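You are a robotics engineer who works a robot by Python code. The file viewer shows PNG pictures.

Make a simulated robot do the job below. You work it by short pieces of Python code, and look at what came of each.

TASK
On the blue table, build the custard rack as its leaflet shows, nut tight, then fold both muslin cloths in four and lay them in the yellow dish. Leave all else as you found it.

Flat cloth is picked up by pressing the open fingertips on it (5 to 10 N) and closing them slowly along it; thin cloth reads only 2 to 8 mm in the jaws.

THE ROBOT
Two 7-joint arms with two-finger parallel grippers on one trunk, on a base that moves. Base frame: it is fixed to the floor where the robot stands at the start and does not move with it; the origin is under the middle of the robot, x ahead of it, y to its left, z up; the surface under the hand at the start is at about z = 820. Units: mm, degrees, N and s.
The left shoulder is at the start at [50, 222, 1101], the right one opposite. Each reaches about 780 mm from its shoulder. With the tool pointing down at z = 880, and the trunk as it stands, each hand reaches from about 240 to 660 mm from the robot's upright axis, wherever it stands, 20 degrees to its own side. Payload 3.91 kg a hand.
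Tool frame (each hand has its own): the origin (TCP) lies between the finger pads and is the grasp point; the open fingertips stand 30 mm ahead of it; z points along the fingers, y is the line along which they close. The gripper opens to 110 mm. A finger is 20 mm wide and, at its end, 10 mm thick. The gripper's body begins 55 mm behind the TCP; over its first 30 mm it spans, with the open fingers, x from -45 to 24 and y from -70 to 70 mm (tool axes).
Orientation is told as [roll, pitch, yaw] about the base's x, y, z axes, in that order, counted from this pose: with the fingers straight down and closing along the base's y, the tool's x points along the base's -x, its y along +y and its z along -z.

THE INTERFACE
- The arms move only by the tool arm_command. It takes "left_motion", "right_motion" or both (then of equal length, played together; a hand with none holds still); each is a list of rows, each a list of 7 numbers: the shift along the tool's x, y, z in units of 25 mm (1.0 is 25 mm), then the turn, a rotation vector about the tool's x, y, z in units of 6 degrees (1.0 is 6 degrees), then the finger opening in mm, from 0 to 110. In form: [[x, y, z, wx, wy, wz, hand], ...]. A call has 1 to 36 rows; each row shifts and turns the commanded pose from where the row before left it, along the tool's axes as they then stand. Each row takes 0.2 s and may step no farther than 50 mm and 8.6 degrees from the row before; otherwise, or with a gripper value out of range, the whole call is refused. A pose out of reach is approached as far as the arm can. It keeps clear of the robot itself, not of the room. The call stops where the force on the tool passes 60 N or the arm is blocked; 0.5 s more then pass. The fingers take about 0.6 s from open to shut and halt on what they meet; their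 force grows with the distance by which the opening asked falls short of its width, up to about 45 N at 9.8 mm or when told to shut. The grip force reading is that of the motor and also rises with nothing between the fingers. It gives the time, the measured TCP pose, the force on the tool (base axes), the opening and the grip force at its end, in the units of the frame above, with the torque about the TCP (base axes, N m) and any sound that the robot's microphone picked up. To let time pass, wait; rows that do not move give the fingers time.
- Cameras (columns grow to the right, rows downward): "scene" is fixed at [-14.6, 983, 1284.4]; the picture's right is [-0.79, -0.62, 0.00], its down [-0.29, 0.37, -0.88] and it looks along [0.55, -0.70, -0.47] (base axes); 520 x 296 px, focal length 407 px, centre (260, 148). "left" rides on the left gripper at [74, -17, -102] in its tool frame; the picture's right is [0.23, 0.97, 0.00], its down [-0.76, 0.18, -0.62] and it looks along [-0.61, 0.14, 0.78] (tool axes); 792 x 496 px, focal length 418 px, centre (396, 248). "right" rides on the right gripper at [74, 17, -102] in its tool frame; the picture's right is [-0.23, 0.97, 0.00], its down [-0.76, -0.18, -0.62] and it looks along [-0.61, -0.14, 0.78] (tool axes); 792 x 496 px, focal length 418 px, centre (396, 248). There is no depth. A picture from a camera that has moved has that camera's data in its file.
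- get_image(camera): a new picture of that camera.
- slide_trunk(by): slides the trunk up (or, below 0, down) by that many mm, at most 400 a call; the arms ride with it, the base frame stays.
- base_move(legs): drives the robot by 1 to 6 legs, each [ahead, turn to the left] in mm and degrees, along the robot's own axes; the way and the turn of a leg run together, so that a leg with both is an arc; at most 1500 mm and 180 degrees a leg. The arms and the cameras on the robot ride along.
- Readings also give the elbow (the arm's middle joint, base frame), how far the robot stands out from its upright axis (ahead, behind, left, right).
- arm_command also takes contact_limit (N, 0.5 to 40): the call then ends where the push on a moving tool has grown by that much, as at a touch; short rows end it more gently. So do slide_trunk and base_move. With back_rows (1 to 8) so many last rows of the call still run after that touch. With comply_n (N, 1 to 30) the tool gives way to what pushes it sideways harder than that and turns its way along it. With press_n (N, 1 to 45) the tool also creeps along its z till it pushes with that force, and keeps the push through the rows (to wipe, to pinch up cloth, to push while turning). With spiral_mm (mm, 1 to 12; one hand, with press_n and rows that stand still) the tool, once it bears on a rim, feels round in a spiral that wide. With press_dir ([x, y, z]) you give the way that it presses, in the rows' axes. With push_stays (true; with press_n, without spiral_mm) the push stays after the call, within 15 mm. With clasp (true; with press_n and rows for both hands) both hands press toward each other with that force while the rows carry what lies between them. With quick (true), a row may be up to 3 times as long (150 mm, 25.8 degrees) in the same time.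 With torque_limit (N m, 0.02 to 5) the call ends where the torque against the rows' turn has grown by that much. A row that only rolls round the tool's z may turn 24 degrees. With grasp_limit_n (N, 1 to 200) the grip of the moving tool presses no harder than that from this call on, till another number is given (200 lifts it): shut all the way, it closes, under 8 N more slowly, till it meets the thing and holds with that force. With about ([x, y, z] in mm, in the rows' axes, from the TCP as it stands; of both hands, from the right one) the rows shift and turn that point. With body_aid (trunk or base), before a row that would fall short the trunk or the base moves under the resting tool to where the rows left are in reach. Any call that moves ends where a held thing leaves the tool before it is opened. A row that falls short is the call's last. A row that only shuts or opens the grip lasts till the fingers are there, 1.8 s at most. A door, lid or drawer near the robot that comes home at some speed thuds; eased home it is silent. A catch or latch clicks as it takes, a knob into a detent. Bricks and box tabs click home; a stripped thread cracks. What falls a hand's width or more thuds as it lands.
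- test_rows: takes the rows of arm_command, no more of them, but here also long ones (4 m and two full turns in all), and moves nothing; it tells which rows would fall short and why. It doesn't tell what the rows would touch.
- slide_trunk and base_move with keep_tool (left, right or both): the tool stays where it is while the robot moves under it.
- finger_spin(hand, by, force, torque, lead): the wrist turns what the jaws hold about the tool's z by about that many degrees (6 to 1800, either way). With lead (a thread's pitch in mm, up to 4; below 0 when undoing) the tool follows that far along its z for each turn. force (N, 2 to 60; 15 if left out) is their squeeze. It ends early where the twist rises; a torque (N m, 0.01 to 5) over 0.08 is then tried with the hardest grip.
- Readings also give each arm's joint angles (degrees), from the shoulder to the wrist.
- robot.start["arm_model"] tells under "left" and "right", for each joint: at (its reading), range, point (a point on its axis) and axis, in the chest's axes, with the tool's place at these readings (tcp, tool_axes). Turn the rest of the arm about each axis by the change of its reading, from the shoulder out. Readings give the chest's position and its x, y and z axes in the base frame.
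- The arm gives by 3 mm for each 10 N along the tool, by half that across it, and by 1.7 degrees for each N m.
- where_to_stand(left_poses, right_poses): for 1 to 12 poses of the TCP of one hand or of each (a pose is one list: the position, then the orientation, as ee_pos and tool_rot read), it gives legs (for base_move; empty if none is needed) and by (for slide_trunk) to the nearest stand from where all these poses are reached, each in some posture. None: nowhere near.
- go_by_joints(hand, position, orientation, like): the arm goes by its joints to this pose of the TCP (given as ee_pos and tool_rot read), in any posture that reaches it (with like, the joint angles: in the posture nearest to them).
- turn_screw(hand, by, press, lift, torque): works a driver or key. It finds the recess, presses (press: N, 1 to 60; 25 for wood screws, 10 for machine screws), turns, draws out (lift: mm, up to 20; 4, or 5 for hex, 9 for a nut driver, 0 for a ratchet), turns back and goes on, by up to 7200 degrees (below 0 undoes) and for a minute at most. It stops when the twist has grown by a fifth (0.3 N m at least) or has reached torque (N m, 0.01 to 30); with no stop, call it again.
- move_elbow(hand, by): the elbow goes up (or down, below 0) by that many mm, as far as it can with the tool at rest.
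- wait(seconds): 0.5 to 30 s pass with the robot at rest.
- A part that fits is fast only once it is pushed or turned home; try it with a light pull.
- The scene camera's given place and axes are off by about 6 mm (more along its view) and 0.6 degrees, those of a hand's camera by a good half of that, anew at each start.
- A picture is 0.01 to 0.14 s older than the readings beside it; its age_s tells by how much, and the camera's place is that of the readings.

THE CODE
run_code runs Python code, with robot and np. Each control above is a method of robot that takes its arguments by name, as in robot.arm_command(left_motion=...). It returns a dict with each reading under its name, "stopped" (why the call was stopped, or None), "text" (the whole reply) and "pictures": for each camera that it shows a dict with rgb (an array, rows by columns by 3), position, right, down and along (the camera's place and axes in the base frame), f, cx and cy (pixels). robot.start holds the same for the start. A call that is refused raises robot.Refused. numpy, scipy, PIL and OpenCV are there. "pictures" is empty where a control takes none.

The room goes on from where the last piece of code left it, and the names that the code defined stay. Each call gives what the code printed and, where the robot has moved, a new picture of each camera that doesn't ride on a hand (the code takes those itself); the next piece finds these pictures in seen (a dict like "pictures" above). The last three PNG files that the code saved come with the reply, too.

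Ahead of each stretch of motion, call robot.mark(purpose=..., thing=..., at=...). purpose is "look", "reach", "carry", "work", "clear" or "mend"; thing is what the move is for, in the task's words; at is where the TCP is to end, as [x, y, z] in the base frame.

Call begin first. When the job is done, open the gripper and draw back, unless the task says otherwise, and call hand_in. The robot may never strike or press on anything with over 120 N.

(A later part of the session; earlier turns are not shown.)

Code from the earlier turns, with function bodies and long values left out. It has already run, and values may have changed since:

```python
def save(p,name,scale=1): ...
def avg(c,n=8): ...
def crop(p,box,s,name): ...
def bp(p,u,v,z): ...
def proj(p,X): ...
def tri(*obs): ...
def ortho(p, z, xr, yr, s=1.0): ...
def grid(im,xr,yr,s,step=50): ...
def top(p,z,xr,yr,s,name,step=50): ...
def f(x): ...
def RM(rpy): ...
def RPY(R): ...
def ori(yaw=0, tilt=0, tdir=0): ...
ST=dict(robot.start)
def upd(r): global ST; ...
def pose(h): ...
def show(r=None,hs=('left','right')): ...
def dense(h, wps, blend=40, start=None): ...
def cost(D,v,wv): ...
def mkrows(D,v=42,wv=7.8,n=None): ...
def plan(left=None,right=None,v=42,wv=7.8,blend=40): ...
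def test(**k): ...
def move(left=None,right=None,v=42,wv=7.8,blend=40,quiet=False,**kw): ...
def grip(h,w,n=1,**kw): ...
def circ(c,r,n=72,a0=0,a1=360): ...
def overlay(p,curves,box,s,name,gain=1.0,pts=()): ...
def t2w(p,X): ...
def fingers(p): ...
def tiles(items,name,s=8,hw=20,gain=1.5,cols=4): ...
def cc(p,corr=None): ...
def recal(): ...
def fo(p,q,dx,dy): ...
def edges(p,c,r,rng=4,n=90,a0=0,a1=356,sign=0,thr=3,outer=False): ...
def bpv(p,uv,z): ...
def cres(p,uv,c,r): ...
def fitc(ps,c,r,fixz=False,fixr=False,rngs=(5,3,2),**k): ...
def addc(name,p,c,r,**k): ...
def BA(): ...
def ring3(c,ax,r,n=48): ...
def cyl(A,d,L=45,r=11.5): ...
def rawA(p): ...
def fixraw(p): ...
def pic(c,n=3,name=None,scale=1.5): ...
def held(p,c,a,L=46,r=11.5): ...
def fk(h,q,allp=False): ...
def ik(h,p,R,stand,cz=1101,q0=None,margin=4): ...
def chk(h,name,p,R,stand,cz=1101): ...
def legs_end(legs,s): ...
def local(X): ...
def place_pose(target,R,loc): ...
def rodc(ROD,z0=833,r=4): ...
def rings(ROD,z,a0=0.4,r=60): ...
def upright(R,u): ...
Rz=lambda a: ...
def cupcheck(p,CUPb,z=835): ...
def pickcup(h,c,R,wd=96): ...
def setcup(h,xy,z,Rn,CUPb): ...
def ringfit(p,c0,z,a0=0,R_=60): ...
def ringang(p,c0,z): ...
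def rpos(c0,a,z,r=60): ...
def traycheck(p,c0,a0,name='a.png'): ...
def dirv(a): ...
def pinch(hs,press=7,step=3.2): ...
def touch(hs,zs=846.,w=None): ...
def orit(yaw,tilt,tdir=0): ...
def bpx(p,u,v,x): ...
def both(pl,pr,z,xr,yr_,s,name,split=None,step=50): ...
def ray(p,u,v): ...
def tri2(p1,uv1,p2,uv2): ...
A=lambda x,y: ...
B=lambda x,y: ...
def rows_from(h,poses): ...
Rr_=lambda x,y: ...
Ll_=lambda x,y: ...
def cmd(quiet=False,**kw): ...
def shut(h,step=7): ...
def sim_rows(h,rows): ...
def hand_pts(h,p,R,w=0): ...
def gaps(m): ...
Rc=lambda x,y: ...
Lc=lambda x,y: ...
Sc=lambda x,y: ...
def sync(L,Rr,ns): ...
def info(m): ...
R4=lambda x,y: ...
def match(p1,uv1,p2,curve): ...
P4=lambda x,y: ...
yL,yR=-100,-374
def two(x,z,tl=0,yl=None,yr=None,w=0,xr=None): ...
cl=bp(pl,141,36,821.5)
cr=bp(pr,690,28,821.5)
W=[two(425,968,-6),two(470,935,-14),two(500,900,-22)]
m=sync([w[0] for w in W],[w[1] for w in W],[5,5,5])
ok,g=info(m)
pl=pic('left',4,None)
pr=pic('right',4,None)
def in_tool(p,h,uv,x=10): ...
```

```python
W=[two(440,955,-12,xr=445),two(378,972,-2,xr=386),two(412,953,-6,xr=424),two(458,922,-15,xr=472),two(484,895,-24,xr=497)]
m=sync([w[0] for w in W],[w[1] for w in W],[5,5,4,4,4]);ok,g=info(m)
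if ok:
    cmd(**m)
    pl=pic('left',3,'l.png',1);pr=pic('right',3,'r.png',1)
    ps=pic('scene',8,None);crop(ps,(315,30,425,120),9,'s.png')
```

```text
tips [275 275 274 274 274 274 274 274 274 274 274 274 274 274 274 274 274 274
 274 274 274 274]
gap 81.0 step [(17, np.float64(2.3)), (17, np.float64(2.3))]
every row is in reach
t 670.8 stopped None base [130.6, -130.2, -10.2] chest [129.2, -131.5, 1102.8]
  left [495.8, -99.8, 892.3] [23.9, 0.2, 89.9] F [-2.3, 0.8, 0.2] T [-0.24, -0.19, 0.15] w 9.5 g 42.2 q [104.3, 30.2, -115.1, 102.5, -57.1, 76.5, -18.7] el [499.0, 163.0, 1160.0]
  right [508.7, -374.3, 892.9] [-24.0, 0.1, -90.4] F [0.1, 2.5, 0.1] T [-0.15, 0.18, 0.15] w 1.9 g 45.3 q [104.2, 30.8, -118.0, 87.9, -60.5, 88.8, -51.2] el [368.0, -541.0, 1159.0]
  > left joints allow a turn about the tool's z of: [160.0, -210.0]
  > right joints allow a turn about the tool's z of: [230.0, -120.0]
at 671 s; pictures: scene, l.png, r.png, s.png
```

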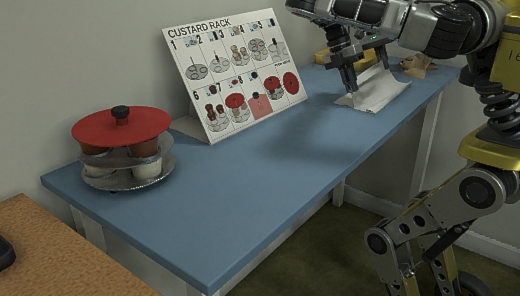

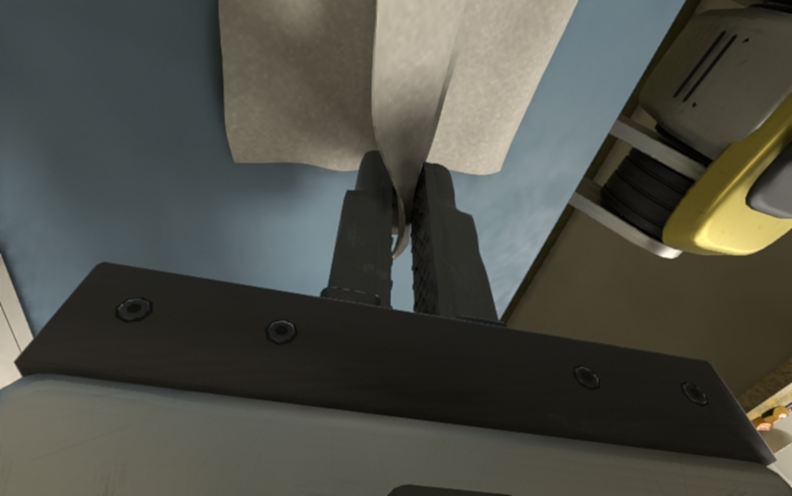

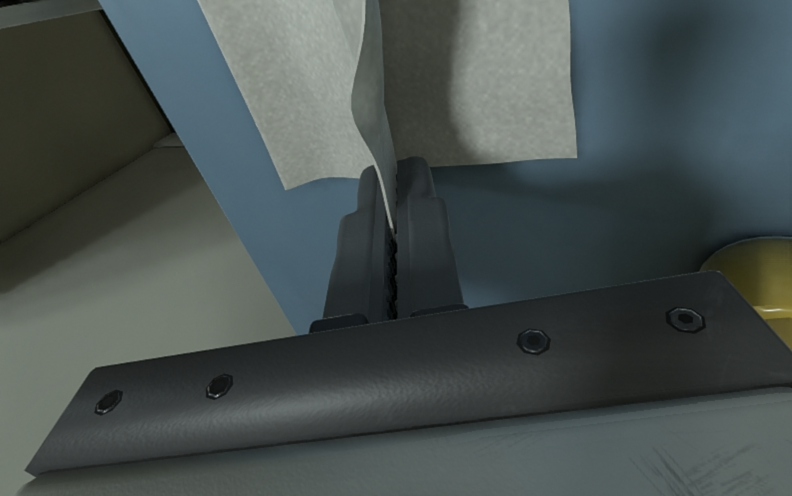

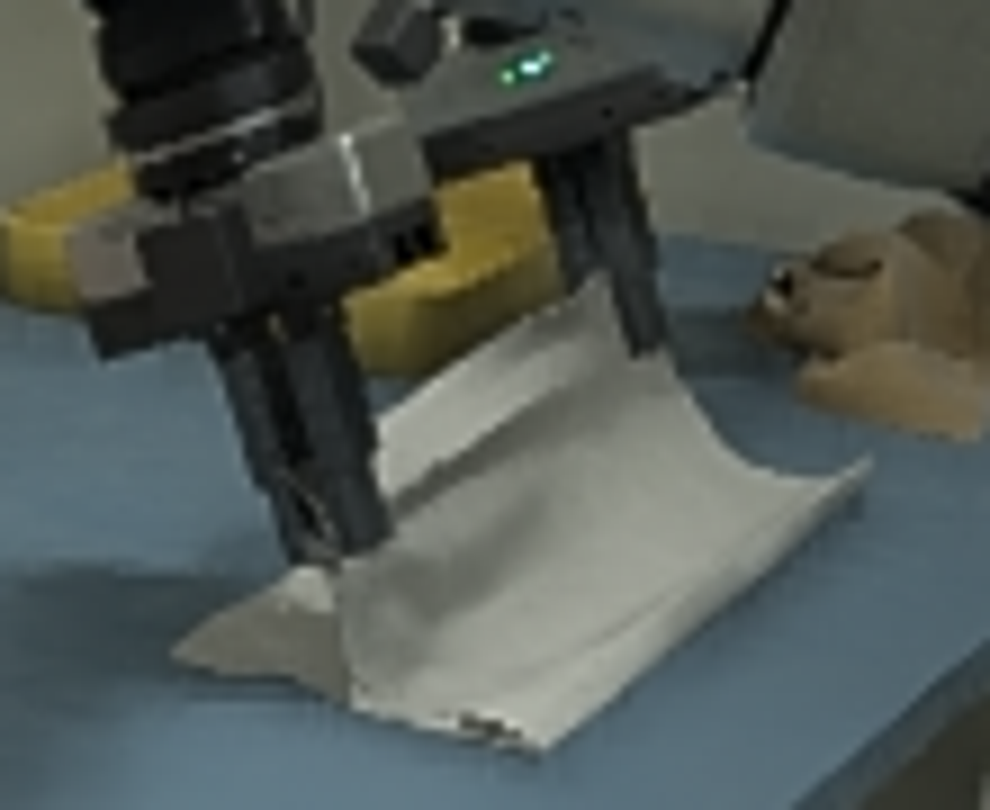

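```python
cl,cr=bp(pl,234,162,821.5),bp(pr,577,157,821.5)
print('corners',cl,cr);print('fold',bp(pl,500,170,824),bp(pr,285,189,836))
W=[two(cl[0]-34,867,-33,xr=cr[0]-37,yl=-99,yr=-373)]
m=sync([w[0] for w in W],[w[1] for w in W],[6]);ok,g=info(m)
if ok:
    cmd(**m,contact_limit=6)
    pl=pic('left',3,'l.png',1);pr=pic('right',3,'r.png',1)
    ps=pic('scene',8,None);crop(ps,(315,30,425,120),9,'s.png')
```

```text
corners [535.4 -83.  821.5] [ 551.4 -387.7  821.5]
fold [399.5 -80.  824. ] [ 409.2 -397.1  836. ]
tips [275 274 274 274 274 274]
gap 83.0 step [(6, np.float64(1.5)), (6, np.float64(1.5))]
every row is in reach
t 672.8 stopped None base [130.6, -130.2, -10.2] chest [129.2, -131.5, 1102.8]
  left [518.5, -99.2, 862.2] [32.9, -0.2, 90.1] F [-1.2, -0.2, 0.6] T [-0.2, -0.09, 0.16] w 9.5 g 42.0 q [96.5, 26.8, -114.9, 88.3, -52.3, 82.6, -28.5] el [509.0, 145.0, 1125.0]
  right [530.7, -373.7, 861.8] [-33.3, 0.1, -89.9] F [-1.3, 2.1, 1.6] T [-0.14, -0.12, 0.09] w 1.9 g 45.2 q [96.2, 21.9, -118.4, 69.6, -57.2, 96.6, -59.7] el [399.0, -503.0, 1124.0]
  > left joints allow a turn about the tool's z of: [150.0, -220.0]
  > right joints allow a turn about the tool's z of: [240.0, -110.0]
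at 673 s; pictures: scene, l.png, r.png, s.png
```

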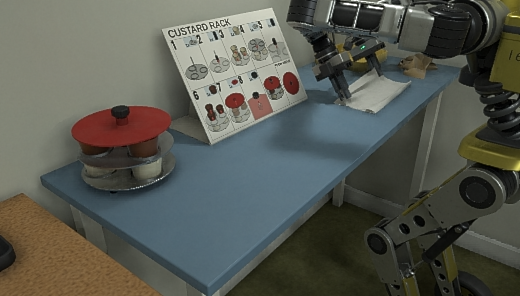

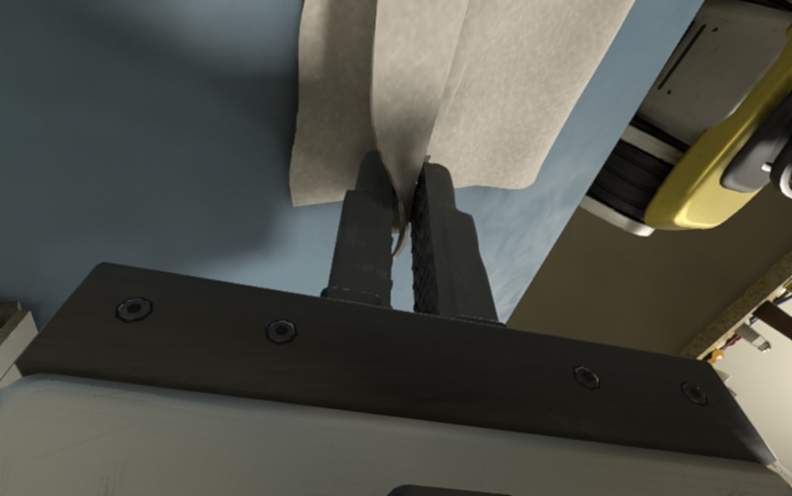

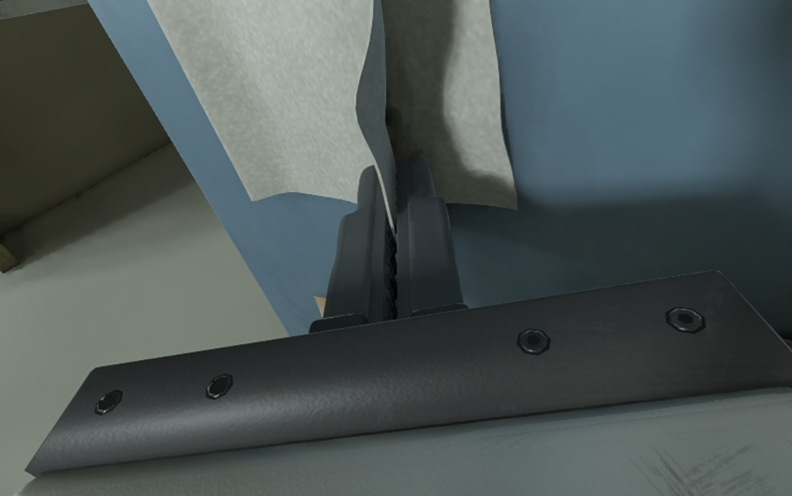

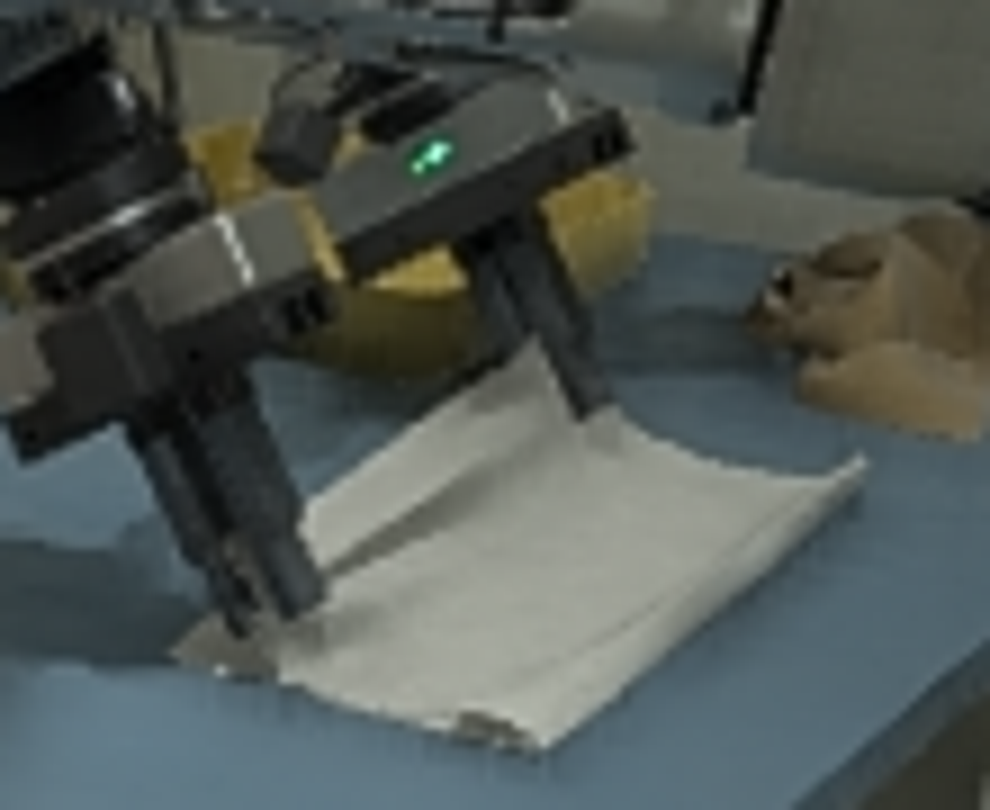

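```python
robot.mark(purpose='clear',thing='white muslin cloth',at=[520,-60,985])
cmd(left_motion=[[0.08,0,0,0,0,0,0],[0,0,0,0,0,0,22],[0,0,-0.5,0,0,0,22],[0,0,-0.7,0,0,0,22],[0,0,-0.7,0,0,0,22]],
    right_motion=[[0.08,0,0,0,0,0,0],[0,0,0,0,0,0,18],[0,0,-0.5,0,0,0,18],[0,0,-0.7,0,0,0,18],[0,0,-0.7,0,0,0,18]],quiet=True)
L=[((520,-90,960),ori(110,15,180),40),((490,-20,1000),ori(150),60)]
Rr=[((530,-360,960),ori(-115,15,180),50),((478,-240,1000),ori(-178),90)]
m=sync(L,Rr,[5,9]);ok,g=info(m)
if ok and g>30: cmd(**m)
pl=pic('left',3,'l.png',1);pr=pic('right',3,'r.png',1)
ps=pic('scene',8,None);crop(ps,(315,30,425,120),9,'s.png')
```

```text
tips [270 269 269 269 270 265 258 252 246 240 235 230 225 220]
gap 80.0 step [(13, np.float64(5.3)), (16, np.float64(7.4))]
every row is in reach
t 677.8 stopped None base [130.6, -130.2, -10.2] chest [129.5, -131.6, 1103.5]
  left [490.6, -19.7, 999.7] [0.1, 0.0, 150.1] F [-1.4, 2.1, -1.3] T [-0.24, -0.18, 0.03] w 59.4 g 0.0 q [136.5, 46.5, -123.8, 126.0, -63.2, 75.5, 47.1] el [411.0, 251.0, 1253.0]
  right [478.1, -241.3, 999.2] [-0.1, 0.1, -178.1] F [0.5, 0.9, -0.3] T [-0.14, 0.05, -0.04] w 89.9 g 0.1 q [134.1, 17.4, -121.6, 109.9, -52.4, 65.4, 59.7] el [337.0, -469.0, 1297.0]
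  > left joints allow a turn about the tool's z of: [220.0, -130.0]
  > right joints allow a turn about the tool's z of: [140.0, -240.0]
at 678 s; pictures: scene, l.png, r.png, s.png
```

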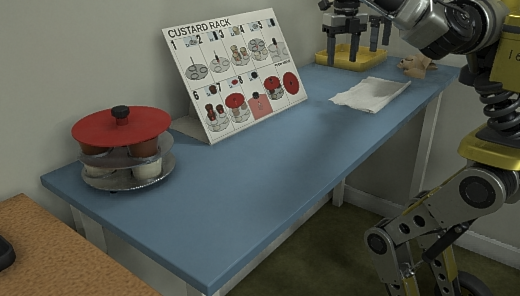

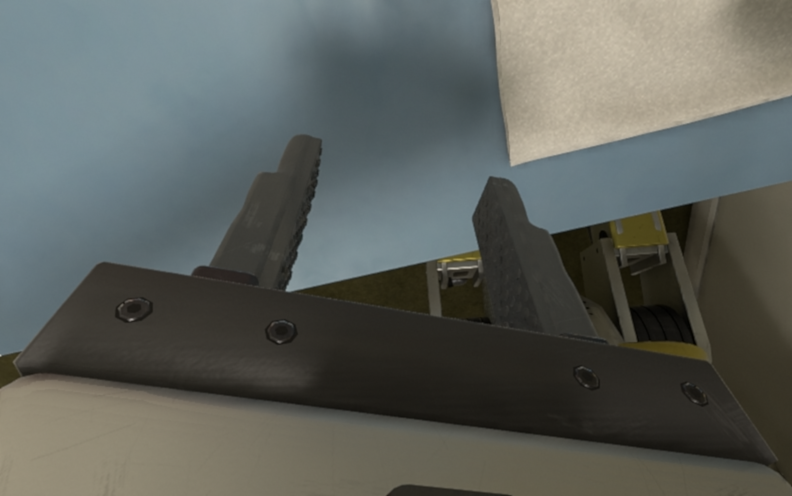

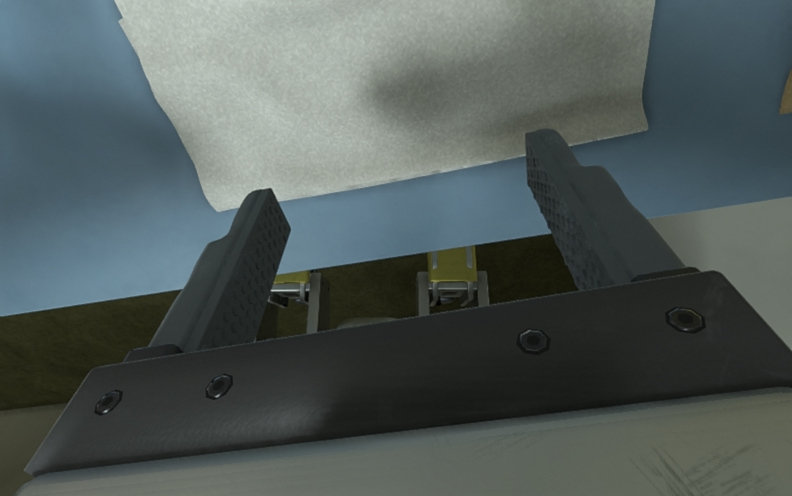

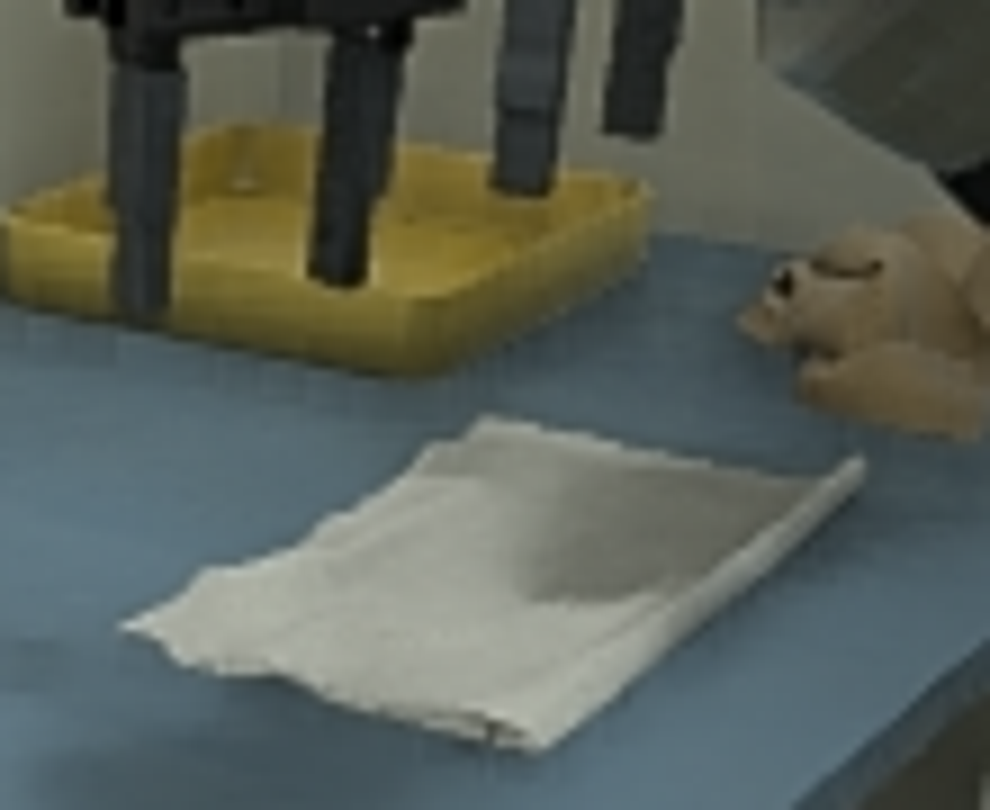

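```python
S9=lambda x,y:(315+x/9,30+y/9)
for n,uv,z in [('top L',(120,628),826),('bot L',(175,657),822),('top R',(485,418),826),('fold L',(540,750),822),('fold R',(865,458),838)]: print(n,bp(ps,*S9(*uv),z))
for uv,z in [((219,212),823),((119,20),822),((150,90),824),((648,128),836),((655,5),824),((645,75),824),((400,182),832)]: print(uv,bp(pr,*uv,z))
top(pr,824,(380,600),(-420,-50),2.7,'t.png',step=25)
```

```text
top L [555.  -82.3 826. ]
bot L [531.4 -79.  822. ]
top R [ 555.5 -375.5  826. ]
fold L [398.9 -78.8 822. ]
fold R [ 405.9 -382.   838. ]
(219, 212) [399.7 -80.3 823. ]
(119, 20) [537.8 -82.6 822. ]
(150, 90) [497.3 -79.4 824. ]
(648, 128) [ 414.9 -395.6  836. ]
(655, 5) [ 485.4 -393.1  824. ]
(645, 75) [ 445.7 -394.   824. ]
(400, 182) [ 404.  -227.9  832. ]
at 678 s; pictures: t.png
```

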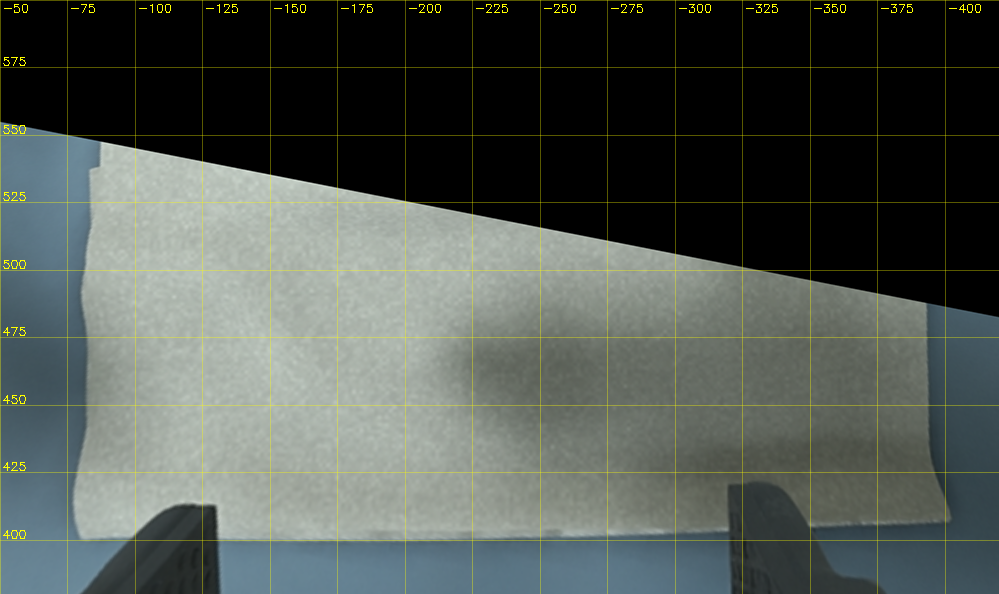

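```python
robot.mark(purpose='reach',thing='white muslin cloth',at=[477,-237,852])
Rq=ori(-178.5)
move(right=[((477,-237,866),Rq,90)],v=26,quiet=True)
move(right=[((477,-237,846),Rq)],v=4,contact_limit=5)
robot.mark(purpose='work',thing='white muslin cloth',at=[477,-237,852])
pinch(['right'],press=9,step=3.4)
pr=pic('right',2,'r.png',1.2)
pl=pic('left',2,'l.png',1.2)
ps=pic('scene',8,None);crop(ps,(315,30,425,120),9,'s.png')
```

```text
t 681.5 stopped stopped in row 7 (right hand): the force on the tool changed by as much as was asked; the commanded pose now lies on the row's line, as far along as the tool got base [130.6, -130.2, -10.2] chest [129.4, -131.5, 1104.3]
  right [477.3, -236.8, 851.9] [0.0, 0.1, -178.5] F [-0.2, 0.9, 2.9] T [-0.37, 0.06, 0.11] w 89.9 g 0.0 q [116.8, 10.1, -131.4, 110.8, -72.7, 49.1, 72.5] el [397.0, -445.0, 1226.0]
  > right joints allow a turn about the tool's z of: [110.0, -240.0]
  > stopped in row 7 (right hand): the force on the tool changed by as much as was asked; the commanded pose now lies on the row's line, as far along as the tool got
t 708.4 stopped None base [130.6, -130.2, -10.2] chest [129.0, -131.5, 1104.3]
  right [477.9, -237.1, 851.7] [0.1, 0.0, -178.4] F [-1.5, 1.0, 9.4] T [-0.35, 0.03, 0.05] w 2.7 g 45.4 q [116.5, 10.2, -131.2, 110.6, -72.8, 49.5, 72.2] el [398.0, -445.0, 1225.0]
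  > right joints allow a turn about the tool's z of: [110.0, -240.0]
at 708 s; pictures: scene, r.png, l.png, s.png
```

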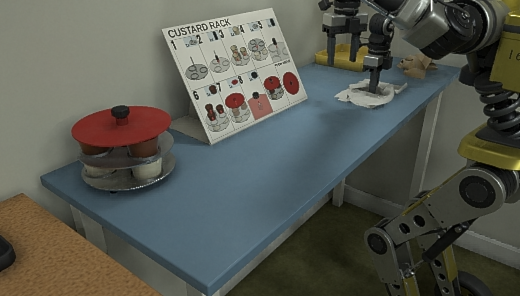

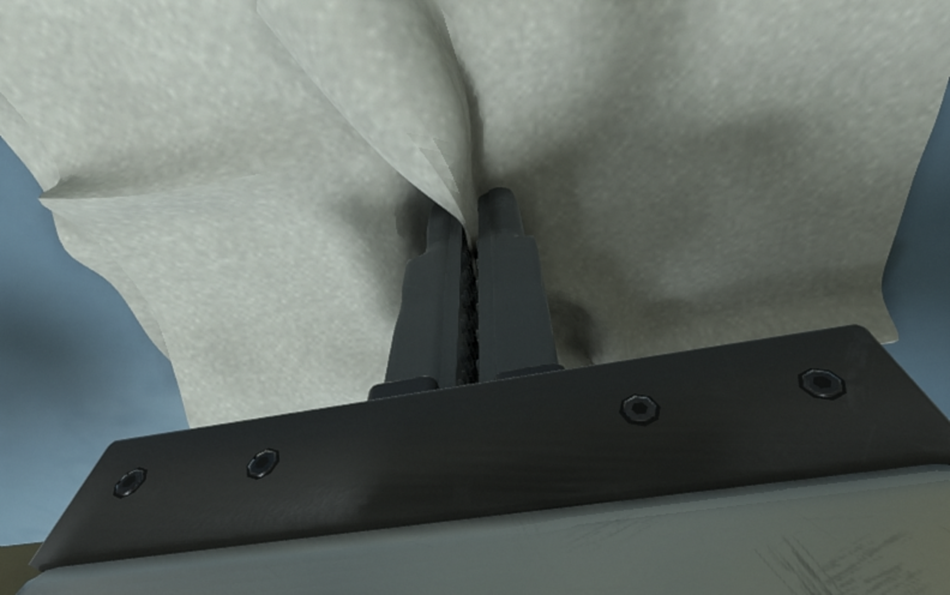

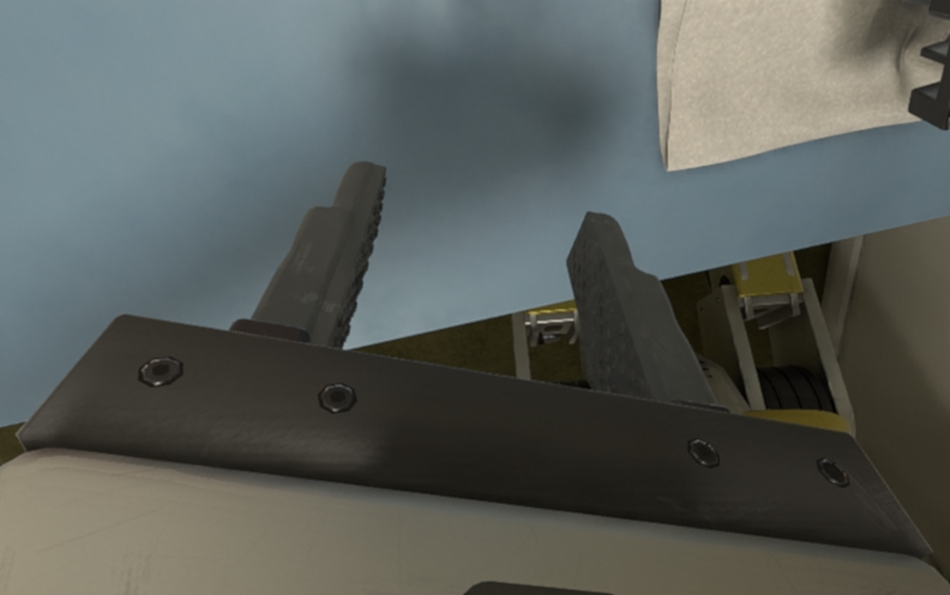

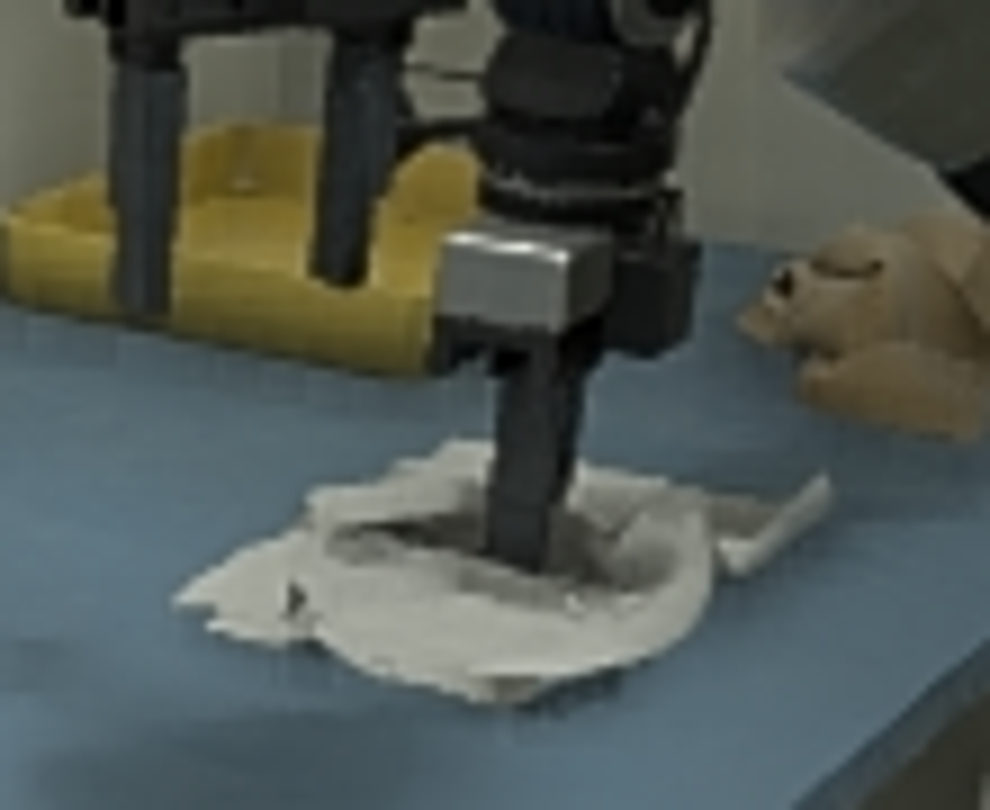

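```python
robot.mark(purpose='carry',thing='white muslin cloth',at=[477,-237,1010])
move(right=[((477,-237,905),Rq,0)],v=9)
pr=pic('right',2,'r.png',1.2)
pl=pic('left',2,'l.png',1.2)
ps=pic('scene',8,None);crop(ps,(315,30,425,120),9,'s.png')
```

```text
t 710.3 stopped None base [130.6, -130.2, -10.2] chest [129.4, -131.5, 1104.3]
  right [476.7, -236.7, 902.5] [0.2, -0.2, -178.4] F [0.0, 0.3, -1.2] T [-0.02, 0.18, 0.0] w 2.7 g 45.2 q [121.9, 13.5, -126.3, 112.0, -66.7, 55.8, 68.9] el [380.0, -458.0, 1249.0]
  > right joints allow a turn about the tool's z of: [120.0, -240.0]
at 710 s; pictures: scene, r.png, l.png, s.png
```

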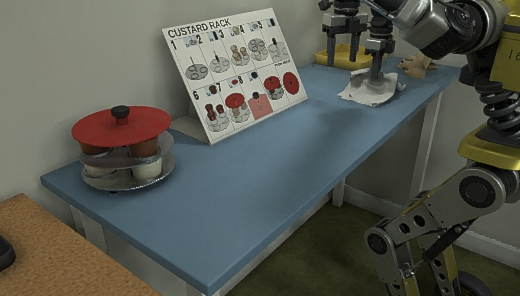

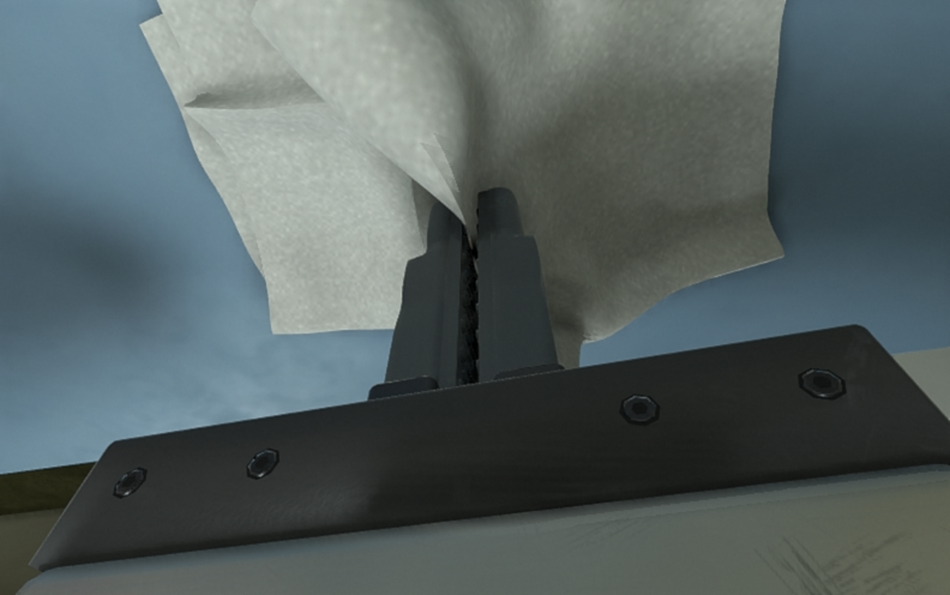

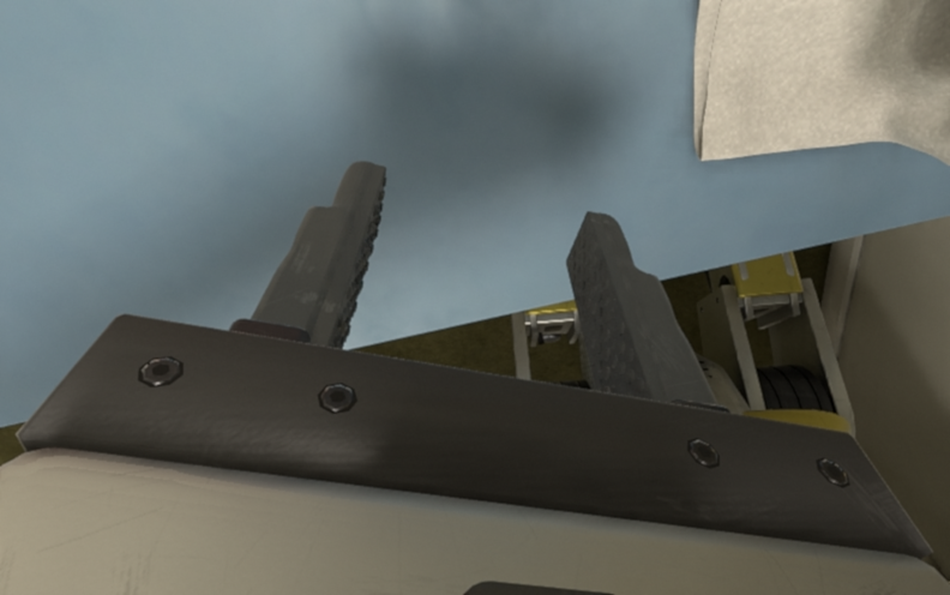

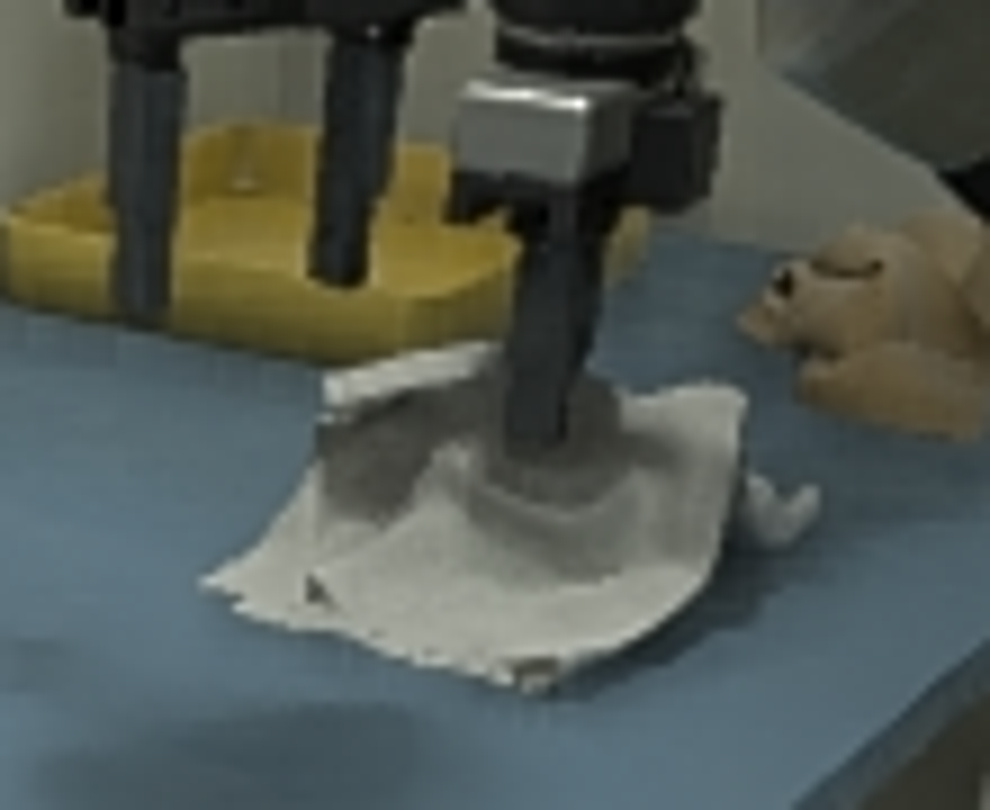

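```python
move(right=[((478,-238,960),Rq,0),((490,-250,1020),Rq,0)],v=11)
upd(robot.wait(seconds=0.6))
pr=pic('right',2,'r.png',1.2)
pl=pic('left',2,'l.png',1.2)
ps=pic('scene',8,None);crop(ps,(315,10,425,110),9,'s.png')
```

```text
t 713.4 stopped None base [130.6, -130.2, -10.2] chest [129.4, -131.5, 1104.2]
  right [489.7, -250.0, 1019.5] [-0.2, 0.2, -178.4] F [-0.2, 0.8, -1.2] T [-0.15, 0.04, -0.14] w 2.7 g 45.0 q [132.0, 20.3, -117.5, 106.7, -53.9, 71.6, 58.7] el [338.0, -483.0, 1288.0]
  > right joints allow a turn about the tool's z of: [140.0, -240.0]
at 714 s; pictures: scene, r.png, l.png, s.png
```

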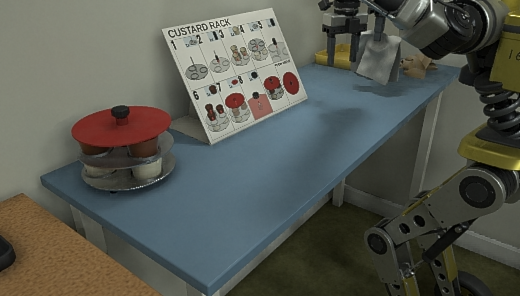

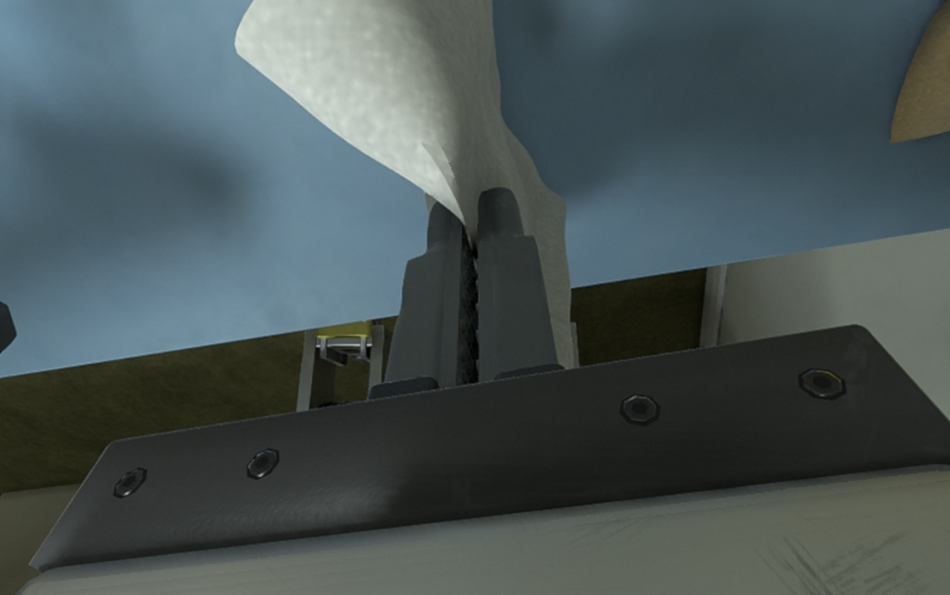

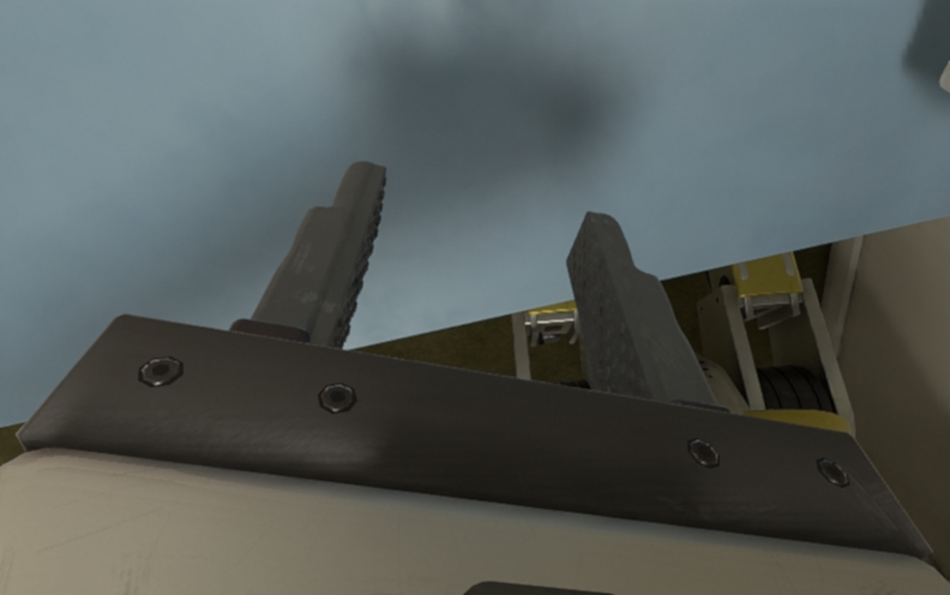

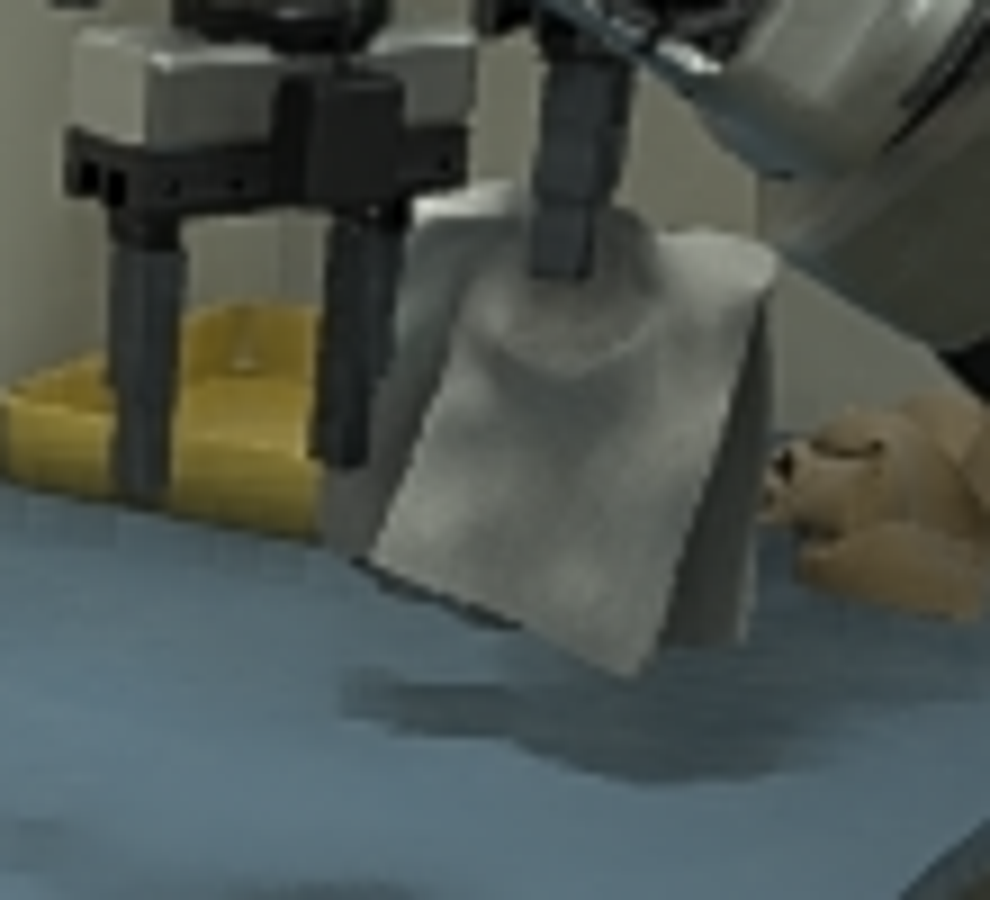

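```python
stand=(214.3,-145.2,-10.2)
for nm,p,R in [('a',(702,-380,955),ori(-180)),('b',(702,-520,950),ori(-180)),('c',(702,-585,868),ori(-180,15,90)),('c25',(702,-590,868),ori(-180,25,90)),('d',(702,-620,900),ori(-180,15,90)),('e',(702,-560,1000),ori(-180))]:
    chk('right',nm,np.array(p,float),R,stand)
for uv in [(405,375),(415,300),(5,215),(240,125),(650,190)]:
    pass
print(ST['stands out'])
```

```text
right a              err   0.0 [ 96  29 -91  78 -86  93  39]
right b              err   0.0 [ 97  41 -94  70 -85  92  19]
right c              err   0.0 [ 84  43 -88  50 -77  86  -4]
right c25            err   0.0 [ 83  40 -88  38 -67  90 -14]
right d              err   0.0 [ 87  42 -88  41 -77  92 -11]
right e              err   0.0 [104  42 -98  63 -82  96  11]
[480.0, 290.0, 500.0, 370.0]
at 714 s; pictures: none, as the robot has not moved
```

```python
robot.mark(purpose='carry',thing='white muslin cloth',at=[702,-580,870])
r=upd(robot.base_move(legs=[[85,0]]));show(r,['right'])
Rr=[((690,-330,1015),ori(-180),0),((702,-385,1000),ori(-180),0)]
t=test(right=Rr,v=18);print(t['text'][-100:])
if 'every row' in t['text']: move(right=Rr,v=18)
upd(robot.wait(seconds=0.6))
pr=pic('right',3,'r.png',1.2)
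ps=pic('scene',8,None);crop(ps,(300,0,410,100),9,'s.png')
```

```text
t 718.2 stopped stopped in leg 1: the robot was blocked (the scanner: something stands in the base's way); the commanded pose is now the measured one base [186.0, -142.9, -10.2] chest [188.7, -142.4, 1104.2]
  right [548.7, -261.5, 1019.3] [-0.1, 0.2, -178.4] F [0.5, 1.6, -0.2] T [-0.3, 0.13, 0.02] w 2.7 g 45.3 q [132.0, 20.4, -117.5, 106.8, -54.0, 71.6, 58.7] el [397.0, -495.0, 1288.0]
  > stops so far: 1
  > stopped in leg 1: the robot was blocked (the scanner: something stands in the base's way); the commanded pose is now the measured one
14 rows: every row is in reach
every row is in reach
t 721.4 stopped None base [186.0, -142.9, -10.2] chest [188.8, -142.4, 1104.3]
  right [702.2, -384.9, 999.6] [0.2, 0.2, -179.9] F [-2.0, 2.0, -1.1] T [-0.29, -0.17, -0.02] w 2.7 g 44.7 q [116.7, 19.5, -122.3, 66.8, -58.0, 81.0, 27.0] el [439.0, -499.0, 1223.0]
  > right joints allow a turn about the tool's z of: [150.0, -200.0]
  > stops so far: 1
at 722 s; pictures: scene, r.png, s.png
```

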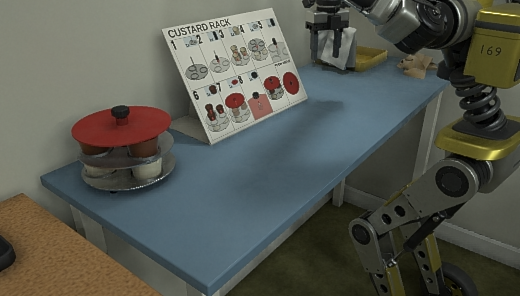

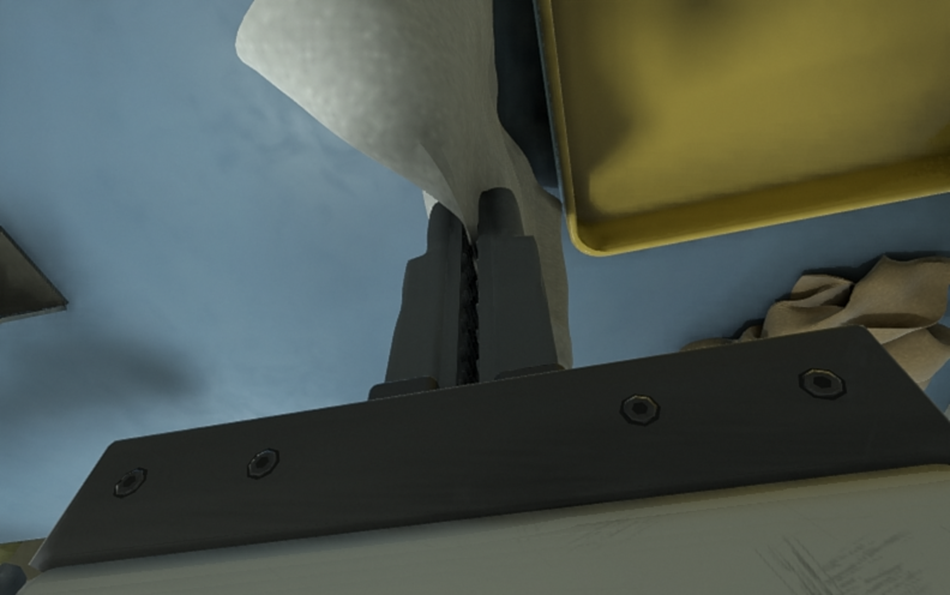

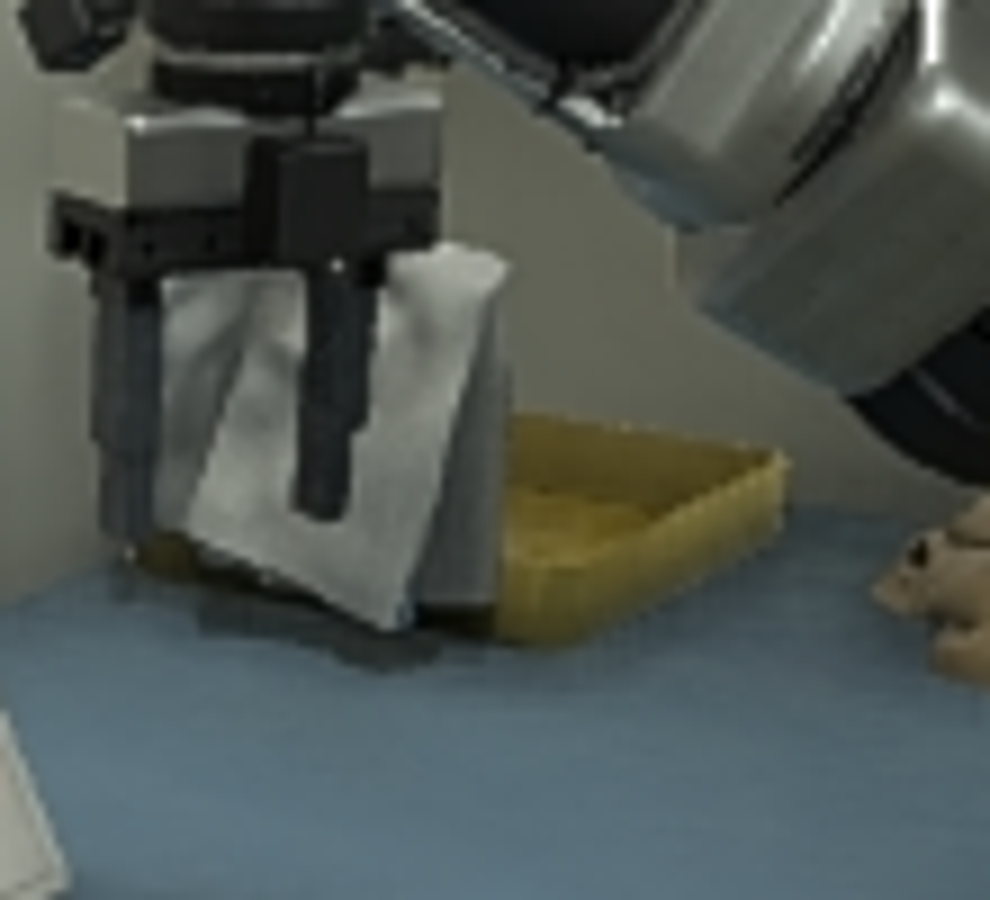

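```python
for uv in [(535,0),(566,225),(600,255),(950,192)]: print(bp(pr,uv[0]/1.2,uv[1]/1.2,859))
for uv in [(552,0),(590,205),(950,155)]: print('floor',bp(pr,uv[0]/1.2,uv[1]/1.2,823))
def tp(x,y,z,tl=0,w=0):
    R=ori(-180,abs(tl),90 if tl>0 else -90);return (np.array([x,y,z],float)-30*R[:,2],R,w)
X=700
Rr=[tp(X,-430,955),tp(X,-485,936,4),tp(X,-535,918,8),tp(X,-562,882,12)]
t=test(right=Rr+[tp(X,-578,840,15),tp(X,-615,845,10),tp(X,-600,930,0)],v=12);print(t['text'][-300:])
```

```text
[ 739.3 -418.   859. ]
[ 628.6 -418.3  859. ]
[ 604.5 -435.2  859. ]
[ 603.2 -618.1  859. ]
floor [ 732.1 -428.6  823. ]
floor [ 617.6 -437.   823. ]
floor [ 603.4 -642.3  823. ]
32 rows: every row is in reach
every row is in reach
at 722 s; pictures: scene
```

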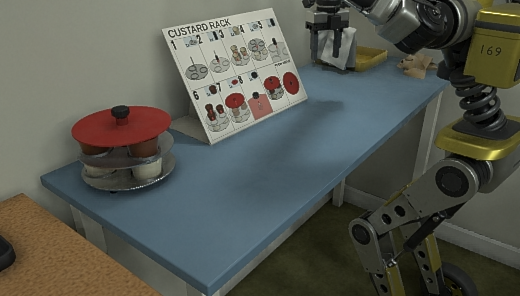

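```python
L=[((560,-170,1040),ori(112,52,-68),60)]
m=plan(L,Rr,12,7.8);ok,g=info(m)
if ok and g>40:
    cmd(**m)
    pr=pic('right',3,'r.png',1.2);pl=pic('left',3,'l.png',1.3)
    ps=pic('scene',8,None);crop(ps,(300,0,410,100),9,'s.png')
```

```text
tips [386 387 389 390 392 393 395 396 398 400 403 405 407 410 412 413 415 416
 417]
gap 236.0 step [(8, np.float64(3.6)), (12, np.float64(1.0))]
every row is in reach
t 726.4 stopped None base [186.0, -142.9, -10.2] chest [188.7, -142.4, 1104.3]
  left [560.1, -170.6, 1040.1] [0.1, 52.0, 112.1] F [-0.3, 1.6, -1.3] T [-0.07, -0.13, 0.24] w 59.4 g 0.0 q [125.9, 50.2, -115.1, 136.9, -106.3, 31.5, 44.3] el [485.0, 250.0, 1217.0]
  right [699.5, -568.1, 910.9] [-11.8, -0.1, -179.9] F [0.3, 1.8, 0.1] T [-0.32, 0.34, 0.29] w 2.7 g 44.6 q [100.3, 34.9, -119.2, 45.6, -55.5, 81.0, -6.1] el [417.0, -569.0, 1140.0]
  > left joints allow a turn about the tool's z of: [280.0, -130.0]
  > right joints allow a turn about the tool's z of: [180.0, -170.0]
  > stops so far: 1
at 726 s; pictures: scene, r.png, l.png, s.png
```

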